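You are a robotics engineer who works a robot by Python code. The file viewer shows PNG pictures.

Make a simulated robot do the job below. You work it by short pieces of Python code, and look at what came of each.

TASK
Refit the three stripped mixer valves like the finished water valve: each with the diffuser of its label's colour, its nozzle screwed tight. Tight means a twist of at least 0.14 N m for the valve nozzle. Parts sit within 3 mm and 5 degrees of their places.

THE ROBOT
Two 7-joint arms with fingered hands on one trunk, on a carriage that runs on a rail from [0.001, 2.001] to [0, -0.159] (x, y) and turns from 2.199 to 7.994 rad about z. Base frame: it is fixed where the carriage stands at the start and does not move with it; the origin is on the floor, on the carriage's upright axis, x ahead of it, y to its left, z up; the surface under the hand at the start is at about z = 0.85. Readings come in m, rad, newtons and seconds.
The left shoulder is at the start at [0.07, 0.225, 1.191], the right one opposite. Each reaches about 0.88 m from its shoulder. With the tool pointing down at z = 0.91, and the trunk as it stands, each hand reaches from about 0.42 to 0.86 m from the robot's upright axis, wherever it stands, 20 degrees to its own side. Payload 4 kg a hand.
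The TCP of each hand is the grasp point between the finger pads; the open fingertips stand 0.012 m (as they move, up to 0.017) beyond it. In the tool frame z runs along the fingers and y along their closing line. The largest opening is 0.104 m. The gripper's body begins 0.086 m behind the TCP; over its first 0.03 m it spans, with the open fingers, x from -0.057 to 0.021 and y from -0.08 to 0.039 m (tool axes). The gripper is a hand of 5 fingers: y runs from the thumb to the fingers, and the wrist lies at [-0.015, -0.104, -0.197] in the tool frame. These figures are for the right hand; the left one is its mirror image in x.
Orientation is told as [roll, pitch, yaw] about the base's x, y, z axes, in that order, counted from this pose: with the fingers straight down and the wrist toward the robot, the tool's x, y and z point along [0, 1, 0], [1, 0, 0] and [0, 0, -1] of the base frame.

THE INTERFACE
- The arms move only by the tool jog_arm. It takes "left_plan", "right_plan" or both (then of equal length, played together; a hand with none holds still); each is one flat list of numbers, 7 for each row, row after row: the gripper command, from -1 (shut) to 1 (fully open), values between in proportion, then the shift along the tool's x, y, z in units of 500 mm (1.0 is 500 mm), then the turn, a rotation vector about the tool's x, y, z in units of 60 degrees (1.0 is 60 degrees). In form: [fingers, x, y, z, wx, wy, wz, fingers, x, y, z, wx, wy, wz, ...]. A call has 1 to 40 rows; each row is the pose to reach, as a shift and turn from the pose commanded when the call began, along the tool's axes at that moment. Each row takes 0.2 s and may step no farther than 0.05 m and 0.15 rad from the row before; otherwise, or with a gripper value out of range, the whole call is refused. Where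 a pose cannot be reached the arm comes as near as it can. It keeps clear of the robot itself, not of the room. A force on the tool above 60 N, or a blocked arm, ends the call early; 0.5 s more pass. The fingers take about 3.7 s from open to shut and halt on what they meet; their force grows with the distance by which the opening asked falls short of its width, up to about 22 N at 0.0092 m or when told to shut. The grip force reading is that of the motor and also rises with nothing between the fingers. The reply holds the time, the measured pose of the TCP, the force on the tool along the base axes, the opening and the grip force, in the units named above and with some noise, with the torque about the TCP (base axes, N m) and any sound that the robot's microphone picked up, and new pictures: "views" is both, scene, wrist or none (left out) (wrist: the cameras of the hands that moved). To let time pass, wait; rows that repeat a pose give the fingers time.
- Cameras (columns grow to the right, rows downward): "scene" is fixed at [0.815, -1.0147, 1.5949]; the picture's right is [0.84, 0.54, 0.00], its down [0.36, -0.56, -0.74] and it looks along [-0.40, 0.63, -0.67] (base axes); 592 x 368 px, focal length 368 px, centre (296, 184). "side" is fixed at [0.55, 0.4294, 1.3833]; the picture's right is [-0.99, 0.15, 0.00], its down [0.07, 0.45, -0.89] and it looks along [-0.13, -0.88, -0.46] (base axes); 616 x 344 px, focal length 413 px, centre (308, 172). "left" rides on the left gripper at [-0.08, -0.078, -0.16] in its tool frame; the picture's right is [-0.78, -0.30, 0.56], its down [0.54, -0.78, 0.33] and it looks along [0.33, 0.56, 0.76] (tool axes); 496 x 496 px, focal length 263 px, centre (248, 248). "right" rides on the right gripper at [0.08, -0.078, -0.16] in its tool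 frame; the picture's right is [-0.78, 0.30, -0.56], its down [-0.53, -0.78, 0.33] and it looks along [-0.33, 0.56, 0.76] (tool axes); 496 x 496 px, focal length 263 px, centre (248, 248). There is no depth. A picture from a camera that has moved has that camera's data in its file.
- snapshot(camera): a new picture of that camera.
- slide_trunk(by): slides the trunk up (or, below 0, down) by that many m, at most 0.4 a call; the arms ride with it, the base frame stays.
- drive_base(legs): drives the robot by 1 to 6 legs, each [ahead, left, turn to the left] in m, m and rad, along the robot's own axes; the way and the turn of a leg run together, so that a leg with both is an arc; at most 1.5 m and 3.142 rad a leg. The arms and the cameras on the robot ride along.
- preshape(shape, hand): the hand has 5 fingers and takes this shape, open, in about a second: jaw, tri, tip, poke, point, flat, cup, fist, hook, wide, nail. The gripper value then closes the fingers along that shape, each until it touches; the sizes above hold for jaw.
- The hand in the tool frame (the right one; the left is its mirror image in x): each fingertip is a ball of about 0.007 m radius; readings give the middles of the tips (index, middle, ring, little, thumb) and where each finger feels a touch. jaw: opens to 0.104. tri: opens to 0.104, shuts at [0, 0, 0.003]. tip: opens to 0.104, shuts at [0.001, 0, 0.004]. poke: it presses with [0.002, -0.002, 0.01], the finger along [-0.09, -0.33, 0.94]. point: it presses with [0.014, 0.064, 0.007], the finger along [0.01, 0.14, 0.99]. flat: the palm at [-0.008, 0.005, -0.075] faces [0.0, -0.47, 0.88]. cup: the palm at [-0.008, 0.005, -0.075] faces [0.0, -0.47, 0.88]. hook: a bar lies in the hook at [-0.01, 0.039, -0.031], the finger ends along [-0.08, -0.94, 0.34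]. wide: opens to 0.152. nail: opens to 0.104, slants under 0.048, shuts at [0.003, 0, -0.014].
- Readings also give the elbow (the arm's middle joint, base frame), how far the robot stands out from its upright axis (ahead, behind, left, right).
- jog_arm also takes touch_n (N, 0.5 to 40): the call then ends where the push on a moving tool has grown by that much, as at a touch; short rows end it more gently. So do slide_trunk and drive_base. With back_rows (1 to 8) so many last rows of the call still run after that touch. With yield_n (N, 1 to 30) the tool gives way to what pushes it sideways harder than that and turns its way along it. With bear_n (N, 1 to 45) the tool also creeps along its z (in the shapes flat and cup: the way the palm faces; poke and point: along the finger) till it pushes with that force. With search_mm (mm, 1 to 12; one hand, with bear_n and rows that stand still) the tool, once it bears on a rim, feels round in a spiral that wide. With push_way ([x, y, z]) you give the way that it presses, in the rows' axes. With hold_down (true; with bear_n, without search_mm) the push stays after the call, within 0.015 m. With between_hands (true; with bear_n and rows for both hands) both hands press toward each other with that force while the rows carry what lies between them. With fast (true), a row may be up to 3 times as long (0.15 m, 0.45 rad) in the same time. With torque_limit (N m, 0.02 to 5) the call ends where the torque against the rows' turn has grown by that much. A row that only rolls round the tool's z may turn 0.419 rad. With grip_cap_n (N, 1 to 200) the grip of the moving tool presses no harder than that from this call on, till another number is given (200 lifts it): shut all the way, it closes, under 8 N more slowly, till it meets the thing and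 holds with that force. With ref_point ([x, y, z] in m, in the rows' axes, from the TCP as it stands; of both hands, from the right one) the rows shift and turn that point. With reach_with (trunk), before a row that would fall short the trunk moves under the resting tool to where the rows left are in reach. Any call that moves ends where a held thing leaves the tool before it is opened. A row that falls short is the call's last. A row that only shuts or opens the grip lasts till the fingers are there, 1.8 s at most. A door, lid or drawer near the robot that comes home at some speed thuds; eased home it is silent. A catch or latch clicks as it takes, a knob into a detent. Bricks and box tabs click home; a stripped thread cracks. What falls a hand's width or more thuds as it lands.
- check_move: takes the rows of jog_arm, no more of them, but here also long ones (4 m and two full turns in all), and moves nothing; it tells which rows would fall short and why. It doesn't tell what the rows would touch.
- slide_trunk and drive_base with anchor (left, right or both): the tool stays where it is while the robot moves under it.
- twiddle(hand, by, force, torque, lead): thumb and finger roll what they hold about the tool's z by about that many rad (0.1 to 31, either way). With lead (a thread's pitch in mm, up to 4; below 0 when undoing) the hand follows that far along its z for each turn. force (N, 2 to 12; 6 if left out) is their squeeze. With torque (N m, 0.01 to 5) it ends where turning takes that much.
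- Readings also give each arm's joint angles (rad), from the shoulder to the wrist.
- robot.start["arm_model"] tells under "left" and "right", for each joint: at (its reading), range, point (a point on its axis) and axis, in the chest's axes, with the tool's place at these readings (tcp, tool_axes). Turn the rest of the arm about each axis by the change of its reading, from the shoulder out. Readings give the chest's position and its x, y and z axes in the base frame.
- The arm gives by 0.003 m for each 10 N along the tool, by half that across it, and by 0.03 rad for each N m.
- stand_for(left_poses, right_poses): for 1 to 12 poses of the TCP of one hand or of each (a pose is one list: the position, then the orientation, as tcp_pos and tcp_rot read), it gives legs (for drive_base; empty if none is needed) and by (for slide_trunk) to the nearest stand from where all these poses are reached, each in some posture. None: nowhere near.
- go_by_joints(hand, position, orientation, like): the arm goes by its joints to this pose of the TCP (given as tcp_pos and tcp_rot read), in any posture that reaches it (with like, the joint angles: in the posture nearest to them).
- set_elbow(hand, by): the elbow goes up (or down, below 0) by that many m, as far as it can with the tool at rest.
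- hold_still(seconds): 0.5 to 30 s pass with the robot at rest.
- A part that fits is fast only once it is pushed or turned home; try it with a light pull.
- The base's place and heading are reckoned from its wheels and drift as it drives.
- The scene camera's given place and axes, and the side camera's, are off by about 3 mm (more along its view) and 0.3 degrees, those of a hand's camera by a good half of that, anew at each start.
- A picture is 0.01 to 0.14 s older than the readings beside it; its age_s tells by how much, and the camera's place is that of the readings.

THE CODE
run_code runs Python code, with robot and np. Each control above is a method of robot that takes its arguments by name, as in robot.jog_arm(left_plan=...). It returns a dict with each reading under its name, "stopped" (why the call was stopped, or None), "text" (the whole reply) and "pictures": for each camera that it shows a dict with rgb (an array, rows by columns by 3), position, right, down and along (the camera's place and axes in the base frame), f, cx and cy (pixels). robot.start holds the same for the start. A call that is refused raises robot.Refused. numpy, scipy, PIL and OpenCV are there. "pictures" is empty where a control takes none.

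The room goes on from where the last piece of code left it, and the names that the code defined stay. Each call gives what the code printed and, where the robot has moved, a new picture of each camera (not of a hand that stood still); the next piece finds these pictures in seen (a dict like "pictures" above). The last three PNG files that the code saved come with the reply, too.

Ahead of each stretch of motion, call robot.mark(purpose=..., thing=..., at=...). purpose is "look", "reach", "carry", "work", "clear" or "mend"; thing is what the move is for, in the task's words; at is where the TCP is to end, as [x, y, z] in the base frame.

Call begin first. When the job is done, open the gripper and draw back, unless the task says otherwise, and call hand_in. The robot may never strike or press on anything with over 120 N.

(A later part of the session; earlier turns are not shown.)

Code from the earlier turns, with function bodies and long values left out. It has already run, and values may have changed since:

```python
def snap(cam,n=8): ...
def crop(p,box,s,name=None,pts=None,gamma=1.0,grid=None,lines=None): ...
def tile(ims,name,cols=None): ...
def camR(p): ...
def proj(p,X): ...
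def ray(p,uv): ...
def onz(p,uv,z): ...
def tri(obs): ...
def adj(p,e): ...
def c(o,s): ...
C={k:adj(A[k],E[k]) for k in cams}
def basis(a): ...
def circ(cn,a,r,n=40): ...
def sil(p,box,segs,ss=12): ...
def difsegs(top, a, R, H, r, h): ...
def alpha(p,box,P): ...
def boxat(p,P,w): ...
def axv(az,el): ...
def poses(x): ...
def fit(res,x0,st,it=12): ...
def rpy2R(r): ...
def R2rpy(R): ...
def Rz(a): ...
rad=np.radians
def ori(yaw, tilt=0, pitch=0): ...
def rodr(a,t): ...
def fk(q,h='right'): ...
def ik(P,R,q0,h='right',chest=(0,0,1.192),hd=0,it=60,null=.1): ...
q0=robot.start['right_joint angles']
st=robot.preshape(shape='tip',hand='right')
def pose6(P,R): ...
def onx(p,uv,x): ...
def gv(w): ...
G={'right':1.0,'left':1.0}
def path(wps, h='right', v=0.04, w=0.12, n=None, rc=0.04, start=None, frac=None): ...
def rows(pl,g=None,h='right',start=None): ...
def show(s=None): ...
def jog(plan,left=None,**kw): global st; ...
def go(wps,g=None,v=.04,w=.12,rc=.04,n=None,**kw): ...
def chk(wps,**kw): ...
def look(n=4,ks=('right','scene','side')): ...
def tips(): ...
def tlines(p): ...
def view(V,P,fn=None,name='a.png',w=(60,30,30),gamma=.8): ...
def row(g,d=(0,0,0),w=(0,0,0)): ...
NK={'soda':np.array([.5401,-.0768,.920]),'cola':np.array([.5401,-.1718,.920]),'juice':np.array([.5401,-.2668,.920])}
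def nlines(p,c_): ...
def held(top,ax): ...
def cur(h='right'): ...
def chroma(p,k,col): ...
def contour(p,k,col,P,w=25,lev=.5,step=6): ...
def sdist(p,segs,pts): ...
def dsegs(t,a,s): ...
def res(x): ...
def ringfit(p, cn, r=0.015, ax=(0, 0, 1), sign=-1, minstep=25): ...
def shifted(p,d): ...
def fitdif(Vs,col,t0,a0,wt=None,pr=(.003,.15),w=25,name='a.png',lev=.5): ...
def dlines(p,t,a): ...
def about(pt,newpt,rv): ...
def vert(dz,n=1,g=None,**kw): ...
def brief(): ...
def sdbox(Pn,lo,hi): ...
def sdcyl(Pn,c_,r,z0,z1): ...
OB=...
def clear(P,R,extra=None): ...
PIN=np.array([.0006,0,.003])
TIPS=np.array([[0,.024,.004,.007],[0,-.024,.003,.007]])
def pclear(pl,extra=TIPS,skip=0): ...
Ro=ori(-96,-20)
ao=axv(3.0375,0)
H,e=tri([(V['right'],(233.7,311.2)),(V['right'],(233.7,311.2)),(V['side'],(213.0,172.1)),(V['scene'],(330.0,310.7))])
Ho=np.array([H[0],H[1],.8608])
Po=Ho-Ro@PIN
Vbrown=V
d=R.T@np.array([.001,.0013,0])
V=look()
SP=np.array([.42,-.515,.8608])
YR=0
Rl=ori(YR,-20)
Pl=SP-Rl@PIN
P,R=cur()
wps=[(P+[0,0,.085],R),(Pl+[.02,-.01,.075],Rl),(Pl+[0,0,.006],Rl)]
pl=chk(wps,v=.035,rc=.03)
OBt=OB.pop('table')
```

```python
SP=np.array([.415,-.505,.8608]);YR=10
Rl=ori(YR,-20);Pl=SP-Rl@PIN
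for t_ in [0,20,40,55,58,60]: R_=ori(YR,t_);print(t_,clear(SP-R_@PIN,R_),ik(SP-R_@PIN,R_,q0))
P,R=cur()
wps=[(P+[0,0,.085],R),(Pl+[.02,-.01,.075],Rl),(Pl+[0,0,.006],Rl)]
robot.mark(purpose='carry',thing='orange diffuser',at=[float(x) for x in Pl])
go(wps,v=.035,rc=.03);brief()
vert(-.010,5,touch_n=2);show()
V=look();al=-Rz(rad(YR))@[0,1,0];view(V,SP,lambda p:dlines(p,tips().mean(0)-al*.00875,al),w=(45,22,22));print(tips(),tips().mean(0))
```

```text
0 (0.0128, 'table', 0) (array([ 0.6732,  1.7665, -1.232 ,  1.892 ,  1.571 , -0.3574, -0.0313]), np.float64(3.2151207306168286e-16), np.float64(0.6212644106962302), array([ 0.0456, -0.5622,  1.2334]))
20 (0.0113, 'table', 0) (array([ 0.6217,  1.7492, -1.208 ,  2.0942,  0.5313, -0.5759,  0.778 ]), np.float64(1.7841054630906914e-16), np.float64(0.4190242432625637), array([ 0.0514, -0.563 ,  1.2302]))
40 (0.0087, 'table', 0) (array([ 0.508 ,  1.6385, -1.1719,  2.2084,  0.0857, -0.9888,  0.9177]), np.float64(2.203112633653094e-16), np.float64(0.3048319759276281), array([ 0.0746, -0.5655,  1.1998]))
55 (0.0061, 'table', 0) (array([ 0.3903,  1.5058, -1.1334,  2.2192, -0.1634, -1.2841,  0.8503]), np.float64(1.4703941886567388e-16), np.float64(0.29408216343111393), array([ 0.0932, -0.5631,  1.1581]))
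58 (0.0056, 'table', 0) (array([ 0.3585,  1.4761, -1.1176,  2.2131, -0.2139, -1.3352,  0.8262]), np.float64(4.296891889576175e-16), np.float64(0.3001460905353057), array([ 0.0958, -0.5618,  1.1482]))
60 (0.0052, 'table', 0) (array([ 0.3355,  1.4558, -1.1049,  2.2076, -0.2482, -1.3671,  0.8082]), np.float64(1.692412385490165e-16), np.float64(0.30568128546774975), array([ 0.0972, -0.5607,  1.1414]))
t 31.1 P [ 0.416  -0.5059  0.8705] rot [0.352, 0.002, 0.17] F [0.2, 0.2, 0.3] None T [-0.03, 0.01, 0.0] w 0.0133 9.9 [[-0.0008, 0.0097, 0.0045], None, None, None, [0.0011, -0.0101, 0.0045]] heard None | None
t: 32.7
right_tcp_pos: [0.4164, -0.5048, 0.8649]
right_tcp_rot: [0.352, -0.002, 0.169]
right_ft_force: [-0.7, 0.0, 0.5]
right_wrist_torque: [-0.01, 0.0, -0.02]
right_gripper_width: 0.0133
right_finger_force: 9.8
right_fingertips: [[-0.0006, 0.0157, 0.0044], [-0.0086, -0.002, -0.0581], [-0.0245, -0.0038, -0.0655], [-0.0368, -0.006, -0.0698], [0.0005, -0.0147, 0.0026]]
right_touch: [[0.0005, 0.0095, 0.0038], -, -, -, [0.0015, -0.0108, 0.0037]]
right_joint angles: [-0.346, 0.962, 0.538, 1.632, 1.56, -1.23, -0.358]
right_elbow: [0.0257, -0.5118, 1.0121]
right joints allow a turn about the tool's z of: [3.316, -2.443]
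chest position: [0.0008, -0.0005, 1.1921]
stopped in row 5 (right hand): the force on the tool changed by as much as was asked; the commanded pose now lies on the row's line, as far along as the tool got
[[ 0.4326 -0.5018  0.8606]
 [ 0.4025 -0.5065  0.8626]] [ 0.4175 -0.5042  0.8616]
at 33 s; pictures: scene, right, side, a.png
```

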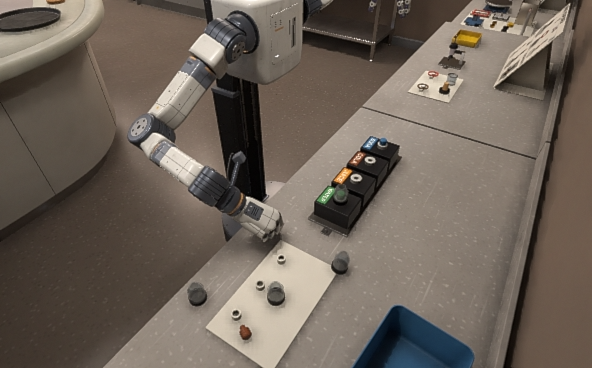

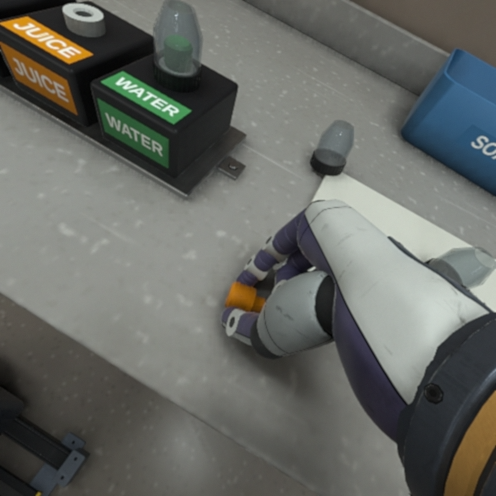

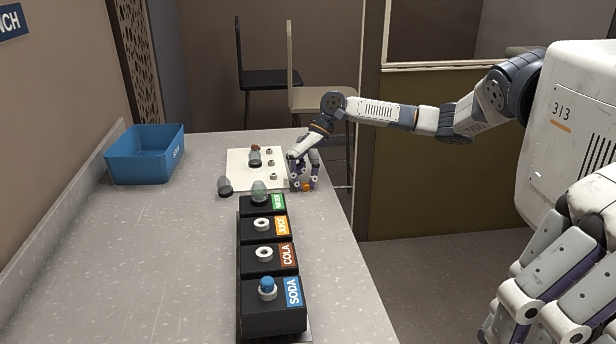

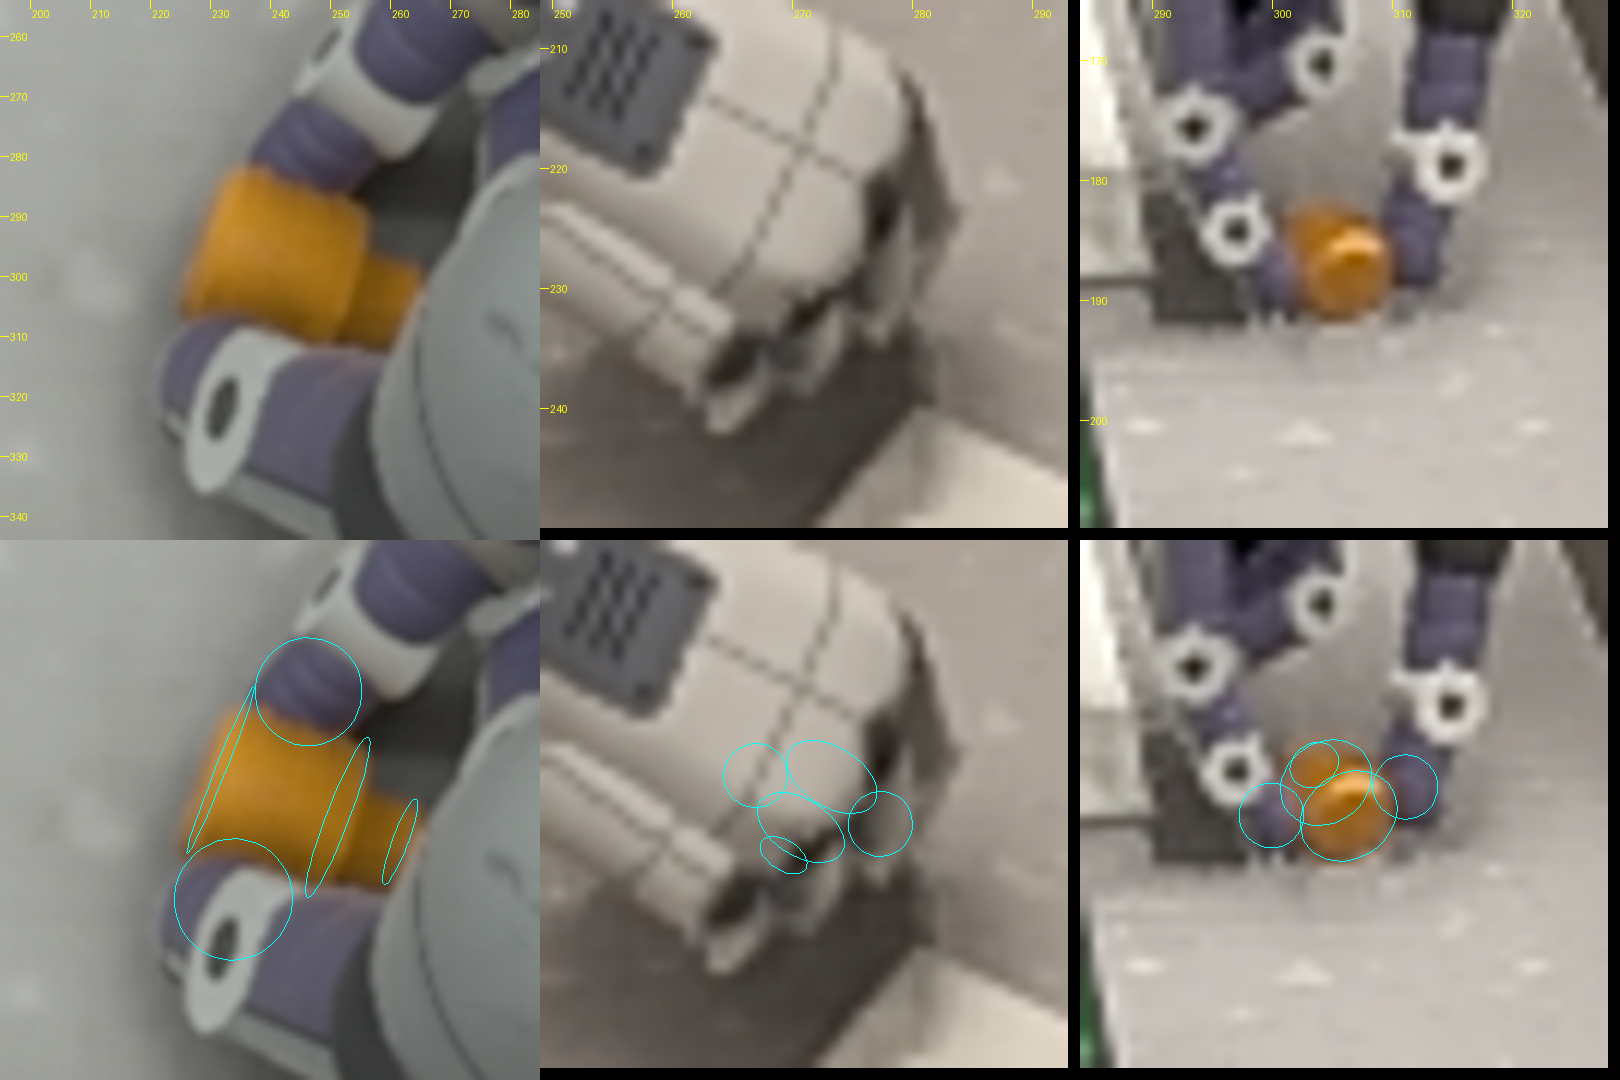

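```python
Hc=tips().mean(0);Hc[2]=.8612
TR=57
def rollpl(Hc,yaw,t0,t1,n=15,lift=.004):
    pl=[]
    tt=np.linspace(0,n,n*20+1);vel=np.clip(np.minimum(tt,n-tt)/2.5,0,1);s=np.r_[0,np.cumsum((vel[1:]+vel[:-1])/2)];s=(s/s[-1])[20::20]
    for u in s:
        R_=ori(yaw,t0+(t1-t0)*u);pl.append((Hc+[0,0,lift*min(1,u*8,(1-u)*8+.3)]-R_@PIN,R_))
    return pl
pl=rollpl(Hc,YR,-20,TR)
r=robot.check_move(right_plan=rows(pl));print(r['text'])
assert 'every row is in reach' in r['text']
robot.mark(purpose='reach',thing='orange diffuser',at=[float(x) for x in pl[-1][0]])
jog(row(gv(.029))+rows(pl,gv(.029)));show()
V=look();view(V,Hc,lambda p:dlines(p,Hc-al*.00875,al),w=(45,22,22));print(tips(),tips().mean(0))
```

```text
every row is in reach
right fingertips at the last pose, as now bent (base frame): [[0.432, -0.503, 0.86], [0.407, -0.459, 0.901], [0.405, -0.463, 0.919], [0.404, -0.466, 0.932], [0.402, -0.507, 0.86]]
t: 37.1
right_tcp_pos: [0.4161, -0.5015, 0.8625]
right_tcp_rot: [-0.993, 0.006, 0.173]
right_ft_force: [-0.2, 0.7, 0.2]
right_wrist_torque: [-0.02, -0.02, -0.02]
right_gripper_width: 0.0292
right_finger_force: 0.2
right_fingertips: [[0.0001, 0.0217, 0.0036], [-0.0094, -0.0039, -0.0472], [-0.0244, -0.0073, -0.0549], [-0.036, -0.0076, -0.0625], [0.0002, -0.0231, 0.0033]]
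right_joint angles: [-0.454, 0.791, 0.119, 2.215, -0.257, -1.145, 0.024]
right_elbow: [-0.0158, -0.4685, 0.9686]
right joints allow a turn about the tool's z of: [3.665, -3.665]
chest position: [0.001, -0.0005, 1.1921]
[[ 0.4384 -0.5016  0.8613]
 [ 0.3943 -0.509   0.8617]] [ 0.4163 -0.5053  0.8615]
at 37 s; pictures: scene, right, side, a.png
```

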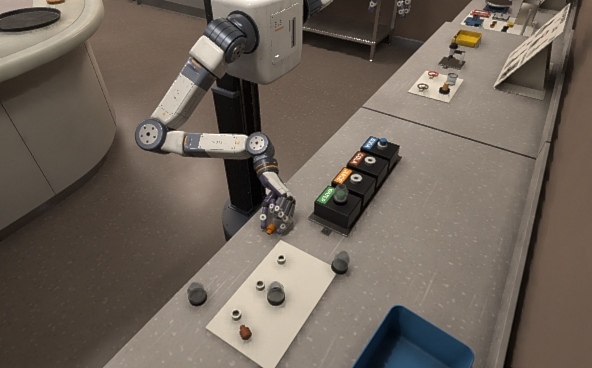

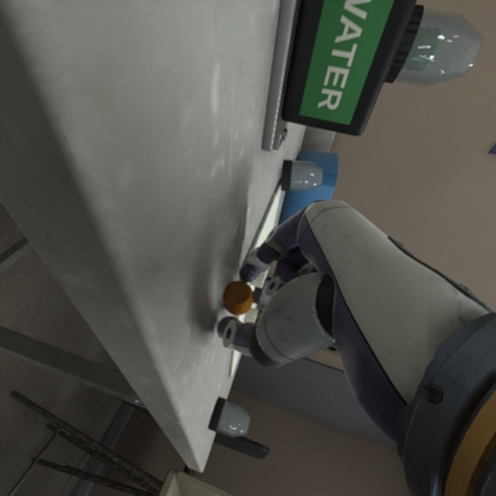

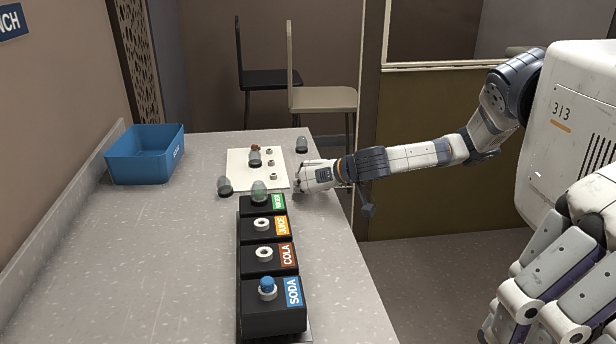

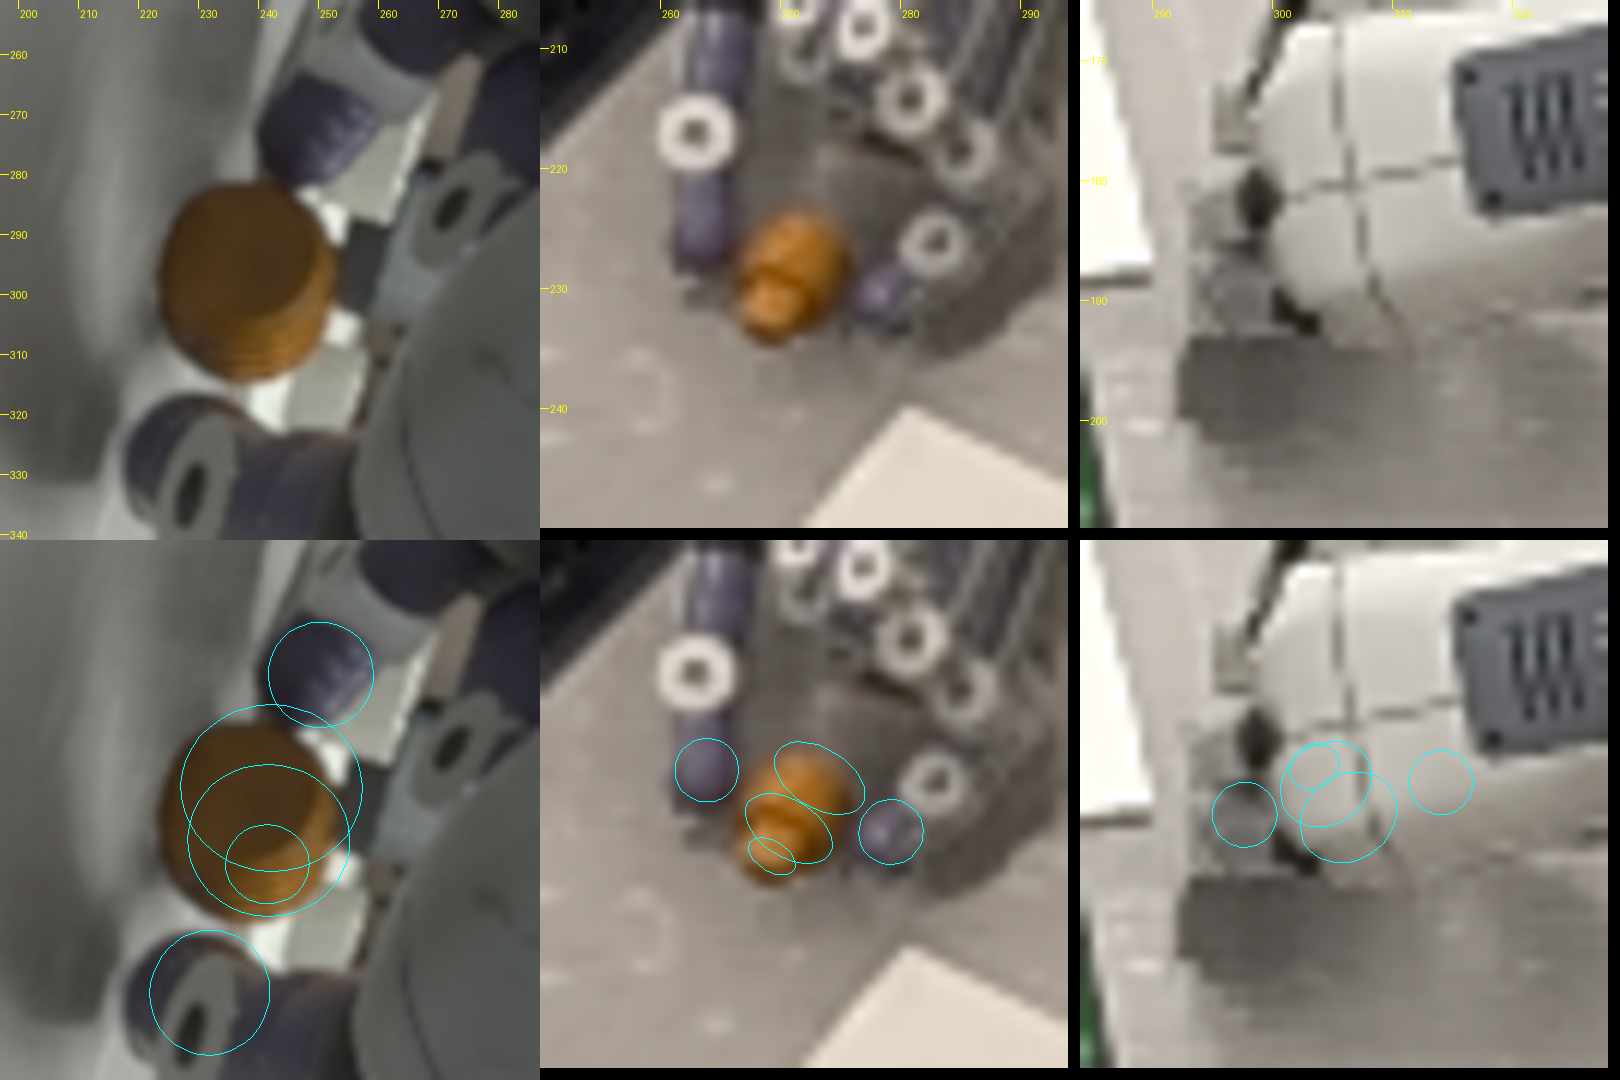

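```python
P,R=cur();d=R.T@np.array([0,.0008,-.0008])
jog(row(G['right'],d)+row(-1,d)+row(-1,d),grip_cap_n=12);brief()
V=look();Hc=tips().mean(0);view(V,Hc,lambda p:dlines(p,Hc-al*.008,al),w=(35,15,22));print(tips(),tips().mean(0))
P,R=cur();at=R.T@al
Rj=ori(25,TR-90);Pj=NK['juice']+[0,0,.0095]-Rj@PIN;print(at,Rj@at)
wps=[(P+[0,0,.06],R),([.44,-.40,1.0],ori(17,15)),(Pj+[-.015,0,.06],Rj),(Pj+[0,0,.018],Rj)]
pl=chk(wps,v=.035,rc=.03);pclear(pl,np.r_[TIPS,[[0,0,.003,.012]]]);print(clear(Pj,Rj))
```

```text
t 38.8 P [ 0.417  -0.5017  0.8628] rot [-0.991, 0.006, 0.172] F [0.6, 0.1, 0.0] [0.05, 0.16, 0.35] T [0.02, -0.01, 0.02] w 0.0172 12.3 [[0.0001, 0.0116, 0.0043], None, None, None, [0.0009, -0.0101, 0.003]] heard None | None
[[ 0.4331 -0.5025  0.8607]
 [ 0.4021 -0.5059  0.8611]] [ 0.4176 -0.5042  0.8609]
[-0.5479  0.0025  0.8366] [ 0.0039 -0.0024 -1.    ]
19 rows every row is in reach
right fingertips at the last pose, as now bent (base frame): [[0.552, -0.259, 0.945], [0.552, -0.302, 0.989], [0.556, -0.32, 0.987], [0.56, -0.331, 0.985], [0.524, -0.272, 0.946]]
clear [(0.006, 'table'), (0.0267, 'table'), (0.054, 'table'), (0.059, 'valves'), (0.0599, 'valves'), (0.0622, 'valves'), (0.0649, 'valves'), (0.0685, 'wn'), (0.0641, 'wn'), (0.0559, 'wn'), (0.0442, 'wn'), (0.0381, 'wn'), (0.039, 'wn'), (0.0454, 'wn'), (0.0402, 'wn'), (0.0349, 'wn'), (0.0267, 'wn'), (0.0217, 'juice'), (0.0152, 'juice')]
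(0.0162, 'juice', 0)
at 39 s; pictures: scene, right, side, a.png
```

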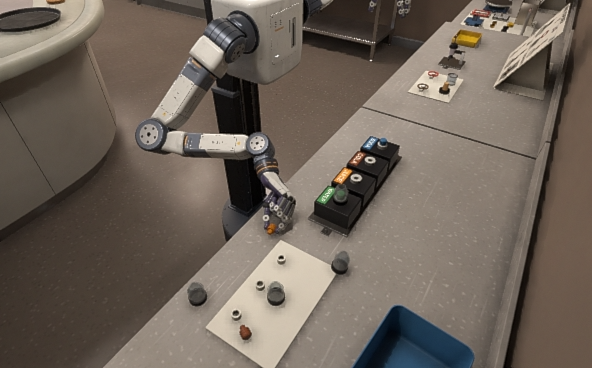

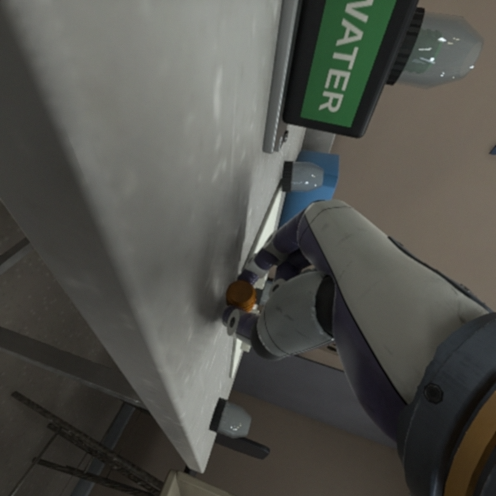

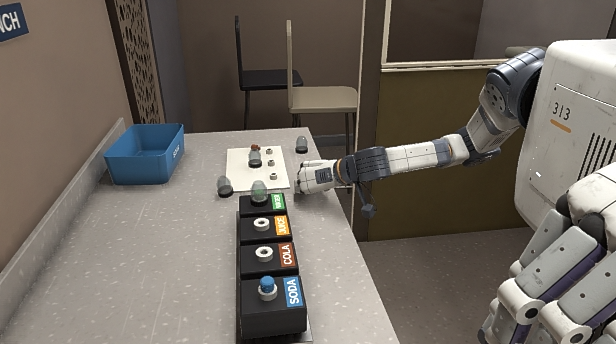

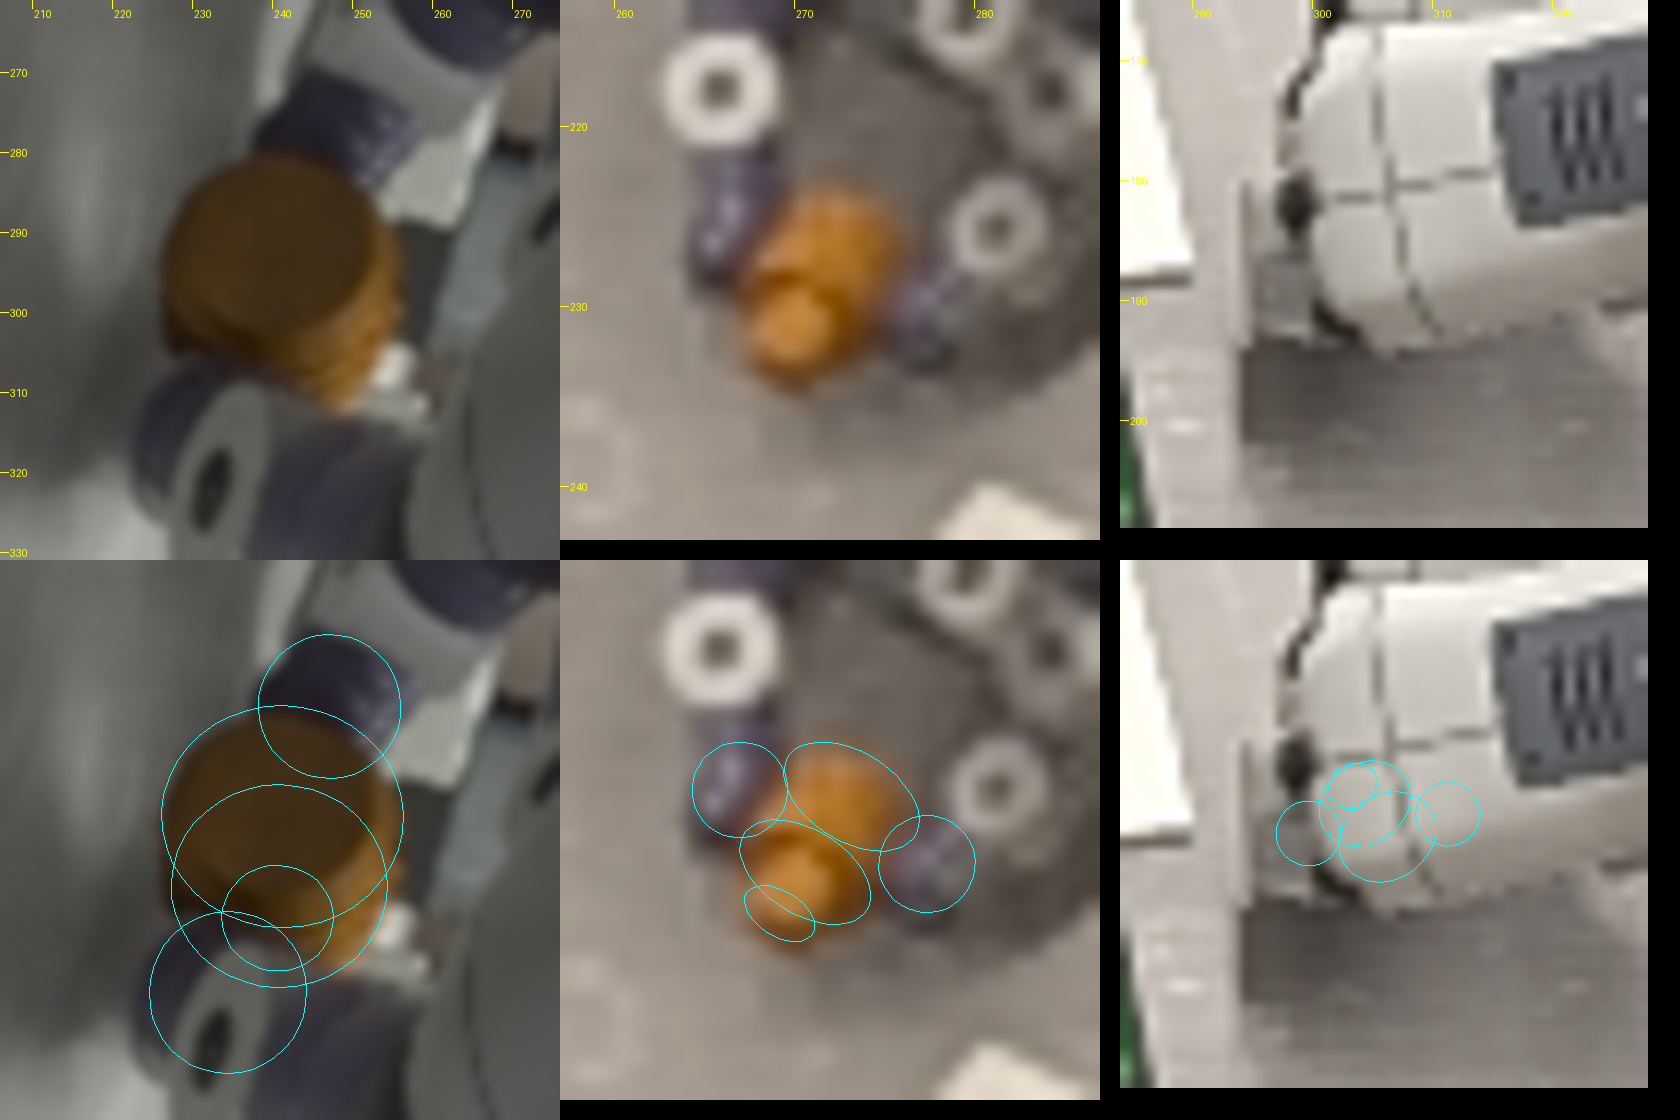

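```python
robot.mark(purpose='carry',thing='orange diffuser',at=[float(x) for x in Pj])
go(wps,v=.035,rc=.03);show()
V=look();P,R=cur();Hc=tips().mean(0);a=R@at
view(V,NK['juice']+[0,0,.016],lambda p:dlines(p,Hc-a*.0085,a)+nlines(p,NK['juice']),w=(33,15,20));print(Hc,a)
for k in V: print(k,ringfit(V[k],NK['juice']) if k!='scene' else '')
```

```text
t: 43.1
right_tcp_pos: [0.5396, -0.2677, 0.9478]
right_tcp_rot: [0.569, 0.0, 0.44]
right_ft_force: [0.6, 0.3, -1.0]
right_wrist_torque: [-0.01, 0.01, 0.0]
right_gripper_width: 0.0173
right_finger_force: 12.0
right_fingertips: [[0.0006, 0.015, 0.004], [-0.0091, -0.0025, -0.0593], [-0.025, -0.0043, -0.0663], [-0.0372, -0.0051, -0.0692], [0.0002, -0.0144, 0.0034]]
right_touch: [[-0.0003, 0.0113, 0.0039], -, -, -, [0.0013, -0.01, 0.0027]]
right_joint angles: [0.471, 0.684, -0.058, 1.66, 1.379, -1.517, 0.026]
right_elbow: [0.2093, -0.4387, 0.9655]
right joints allow a turn about the tool's z of: [3.316, -1.571]
chest position: [0.0008, -0.0006, 1.1922]
[ 0.5387 -0.2655  0.9451] [ 0.0069 -0.0087 -0.9999]
right (array([-0.6558,  0.1099,  0.0007]), 8)
scene 
side (array([ 0.0563, -0.2023,  0.0019]), 21)
at 43 s; pictures: scene, right, side, a.png
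```

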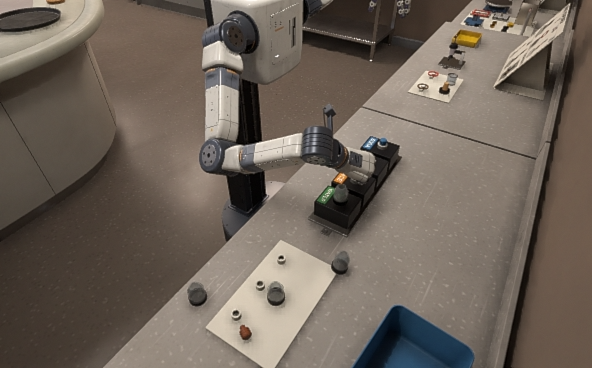

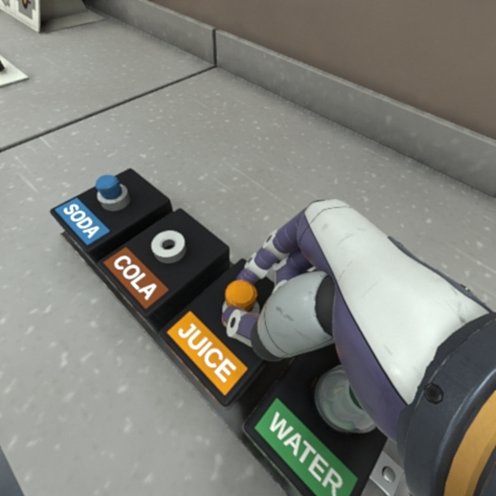

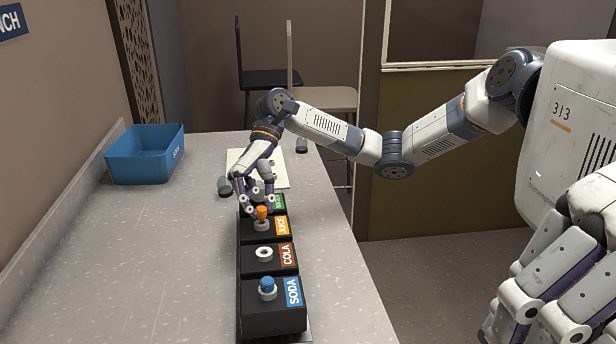

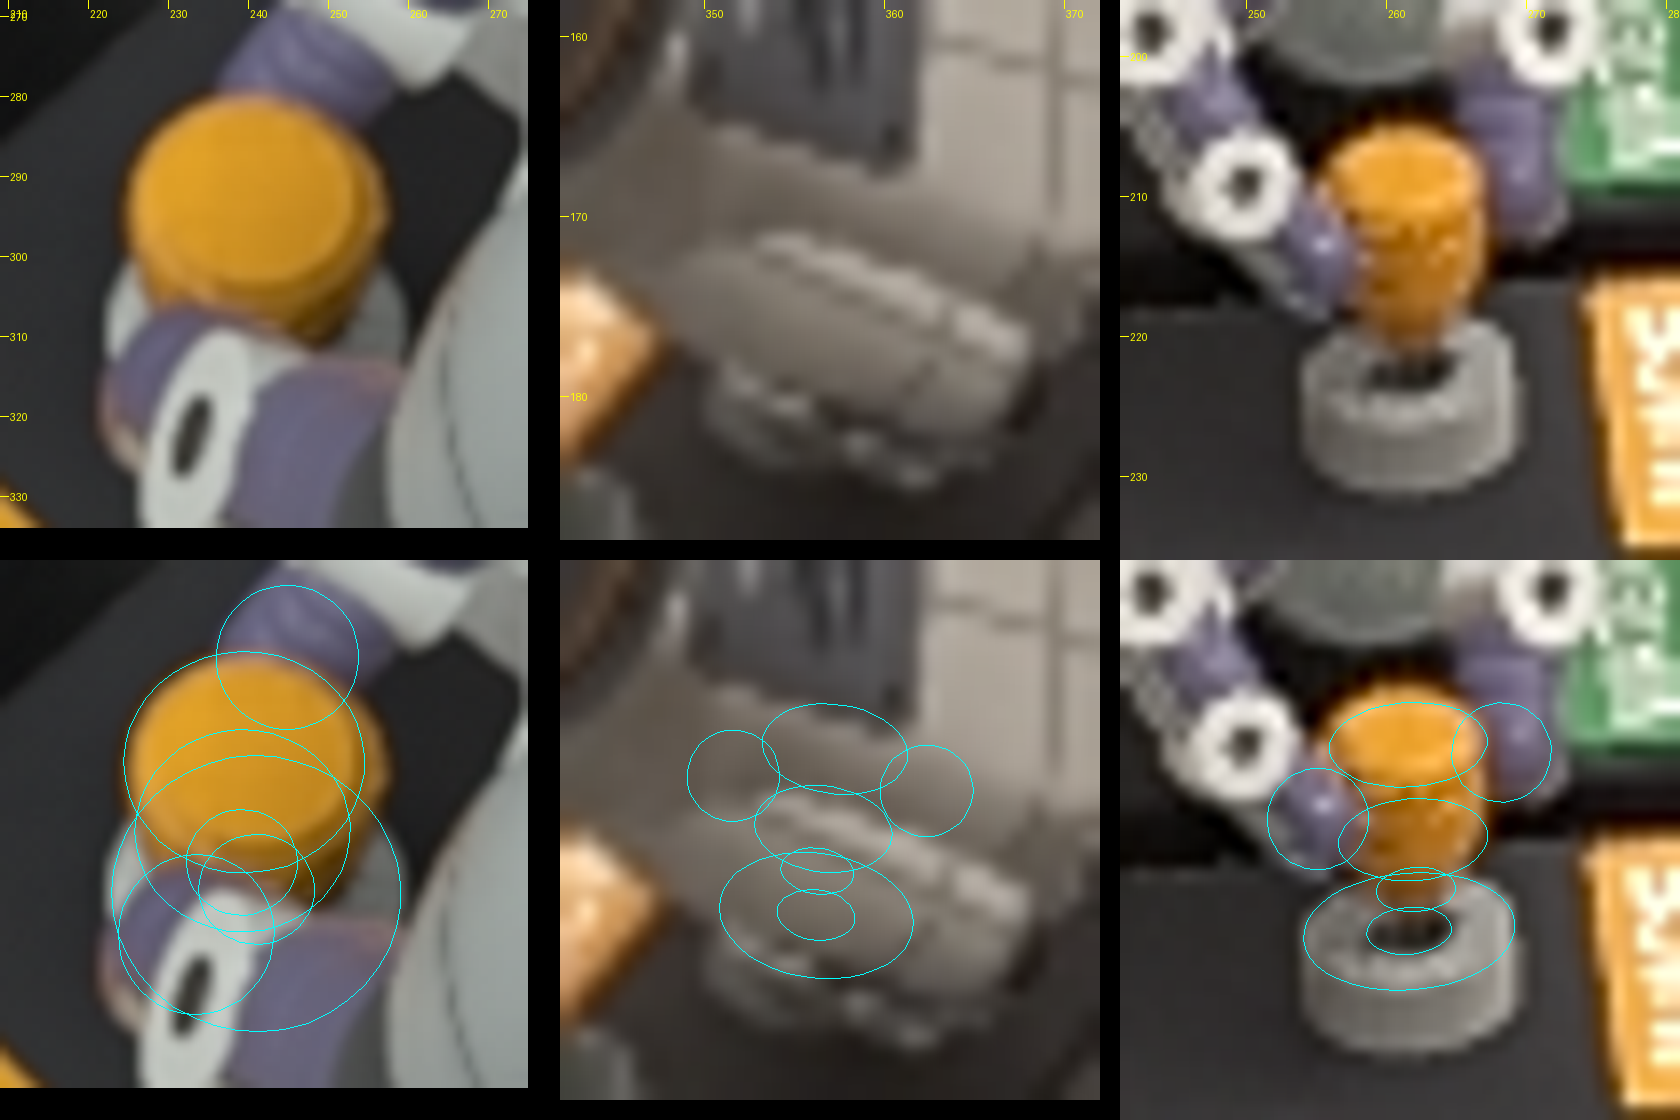

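```python
print(tri([(V['right'],(241.0,294.3)),(V['side'],(261.1,208.9))]))
P,R=cur();P1=P+[.0006,0,-.003]
robot.mark(purpose='work',thing='orange diffuser',at=[float(x) for x in P1-[0,0,.014]])
pl=[(P1-[0,0,z],R) for z in np.arange(0,.0211,.003)]
jog(rows(pl),touch_n=7);brief();print(tips().mean(0))
V=look();view(V,NK['juice']+[0,0,.008],lambda p:dlines(p,NK['juice']+[0,0,.0175],[0,0,-1])+nlines(p,NK['juice']),w=(33,15,20))
```

```text
(array([ 0.5391, -0.267 ,  0.9515]), [array([ 0.4951, -0.3949]), array([0.2271, 0.0607])])
t 45.3 P [ 0.5401 -0.2678  0.9321] rot [0.569, 0.0, 0.44] F [0.7, -0.4, 2.3] None T [-0.01, -0.04, 0.0] w 0.018 12.0 [[0.0002, 0.0119, 0.0046], None, None, None, [0.0013, -0.0106, 0.0038]] heard snap | stopped in row 8 (right hand): the force on the tool changed by as much as was asked; the commanded pose now lies on the row's line, as far along as the tool got
[ 0.5394 -0.2656  0.9292]
at 45 s; pictures: scene, right, side, a.png
```

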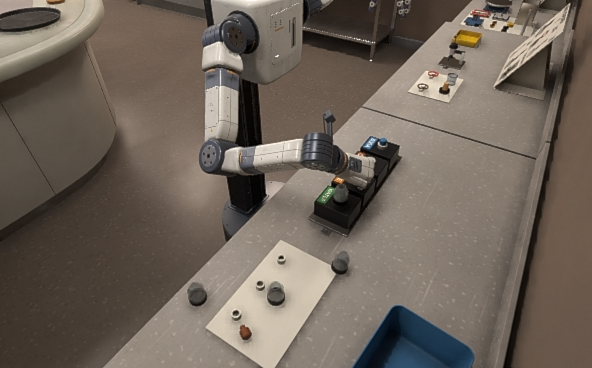

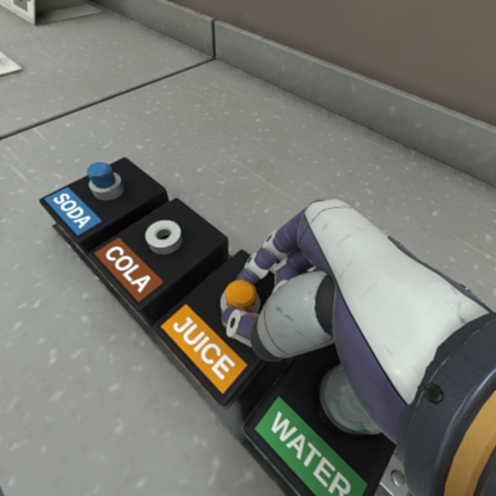

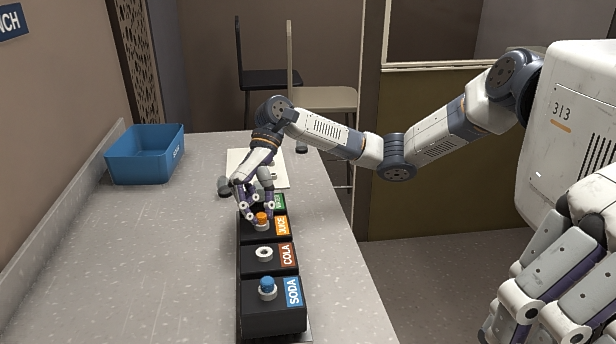

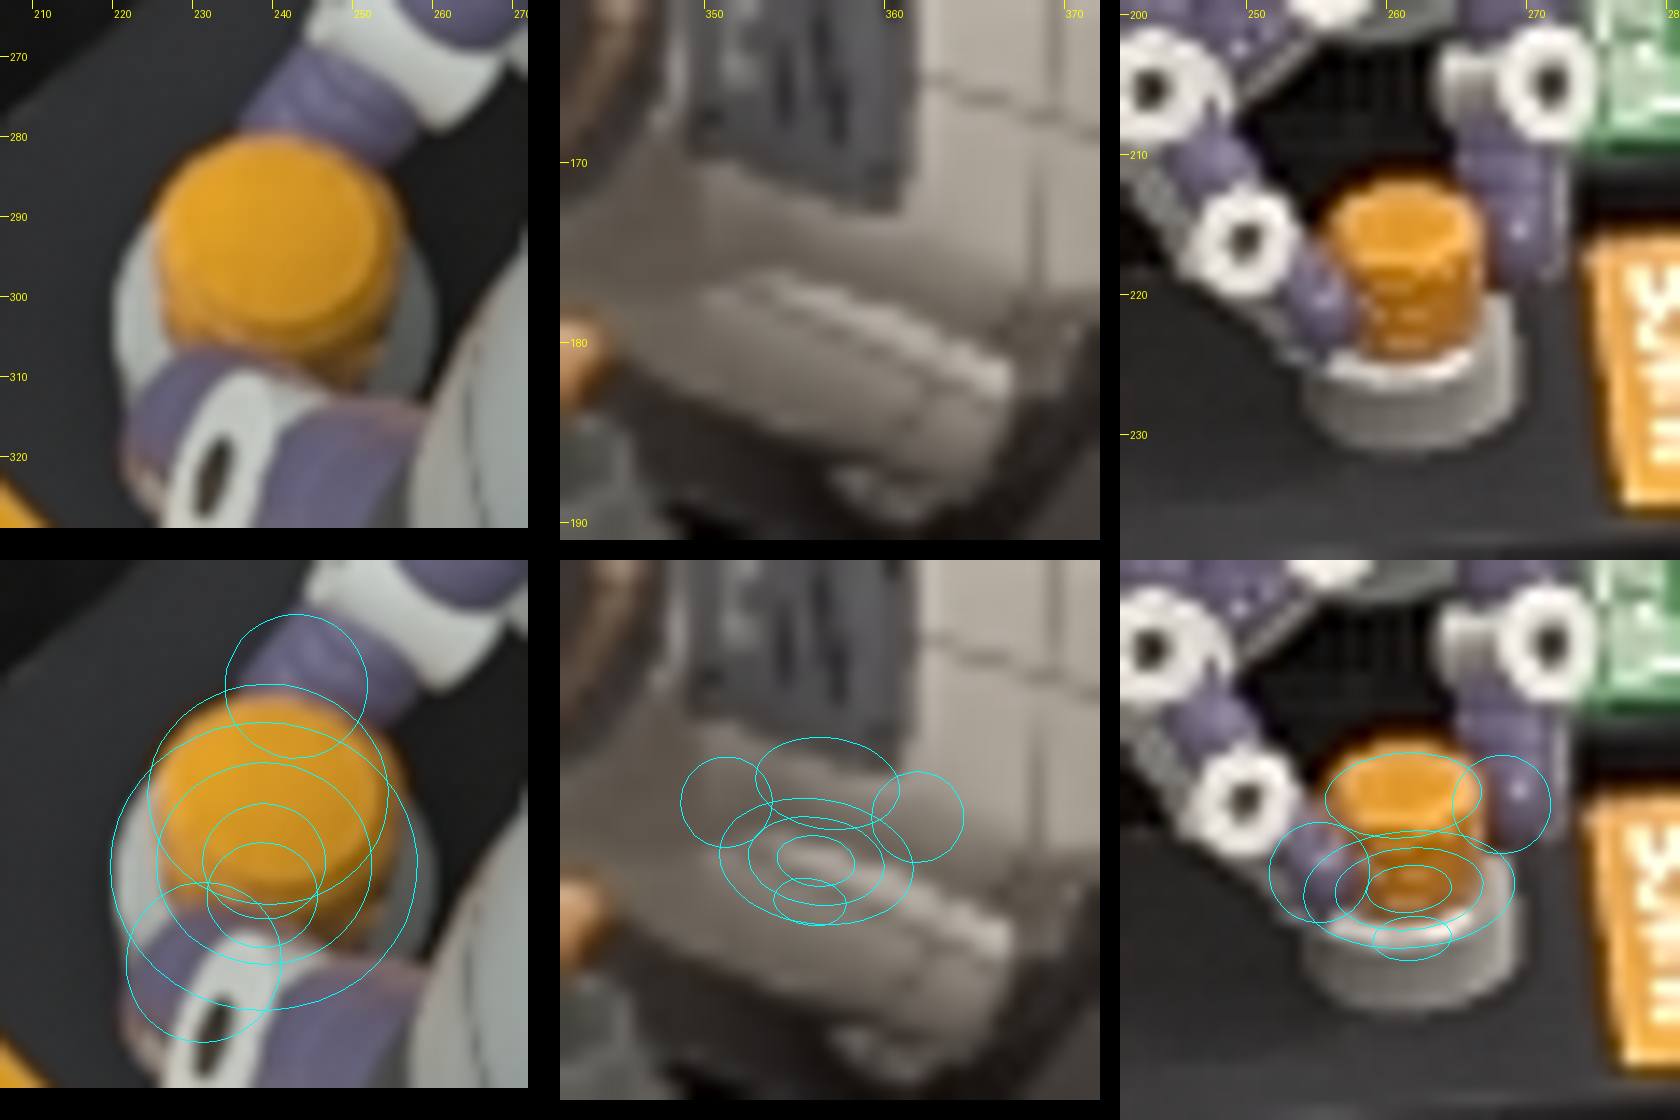

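```python
vert(.004,5,touch_n=3);brief()
OB['juice']=('c',[.54,-.2668],.015,.9,.938)
ab=axv(2.678,0);Hb=np.array([.5467,-.7729,.8659])+ab*.0078
view({'right':Vbrown['right'],'scene':C['scene'],'side':C['side']},Hb,lambda p:dlines(p,Hb-ab*.00875,ab),w=(27,15,15));print(Hb)
Rbr=ori(-116.5,-20);Pbr=Hb-Rbr@PIN
P,R=cur()
wps=[(P+[0,0,.065],R),([.53,-.48,1.02],ori(-50,-25)),(Pbr+[0,.02,.11],Rbr),(Pbr+[0,0,.028],Rbr)]
pl=chk(wps,v=.035,rc=.035);pclear(pl);print(clear(Pbr,Rbr))
```

```text
t 46.9 P [ 0.5401 -0.2681  0.9327] rot [0.569, 0.0, 0.44] F [0.0, -0.7, -1.1] None T [0.03, 0.0, -0.02] w 0.0173 12.4 [[0.0003, 0.0109, 0.0034], None, None, None, [0.0008, -0.0098, 0.0035]] heard None | stopped in row 5 (right hand): the force on the tool changed by as much as was asked; the commanded pose now lies on the row's line, as far along as the tool got
[ 0.5397 -0.7694  0.8659]
28 rows every row is in reach
right fingertips at the last pose, as now bent (base frame): [[0.534, -0.783, 0.893], [0.514, -0.754, 0.948], [0.499, -0.744, 0.95], [0.488, -0.738, 0.949], [0.546, -0.755, 0.893]]
clear [(0.0015, 'juice'), (0.0136, 'juice'), (0.0351, 'wn'), (0.04, 'wn'), (0.0405, 'wn'), (0.0431, 'wn'), (0.0363, 'wn'), (0.0364, 'wn'), (0.0393, 'wn'), (0.0461, 'wn'), (0.0534, 'wn'), (0.0635, 'wn'), (0.0755, 'wn'), (0.0894, 'wn'), (0.1063, 'wn'), (0.1177, 'n1'), (0.1177, 'n2'), (0.0994, 'n2'), (0.0865, 'n2'), (0.0804, 'n2'), (0.0763, 'n2'), (0.0735, 'n2'), (0.0697, 'n2'), (0.0684, 'n2'), (0.061, 'n2'), (0.0517, 'n2'), (0.0374, 'mat'), (0.0308, 'mat')]
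(0.0093, 'r3', 12)
at 47 s; pictures: scene, side, a.png
```

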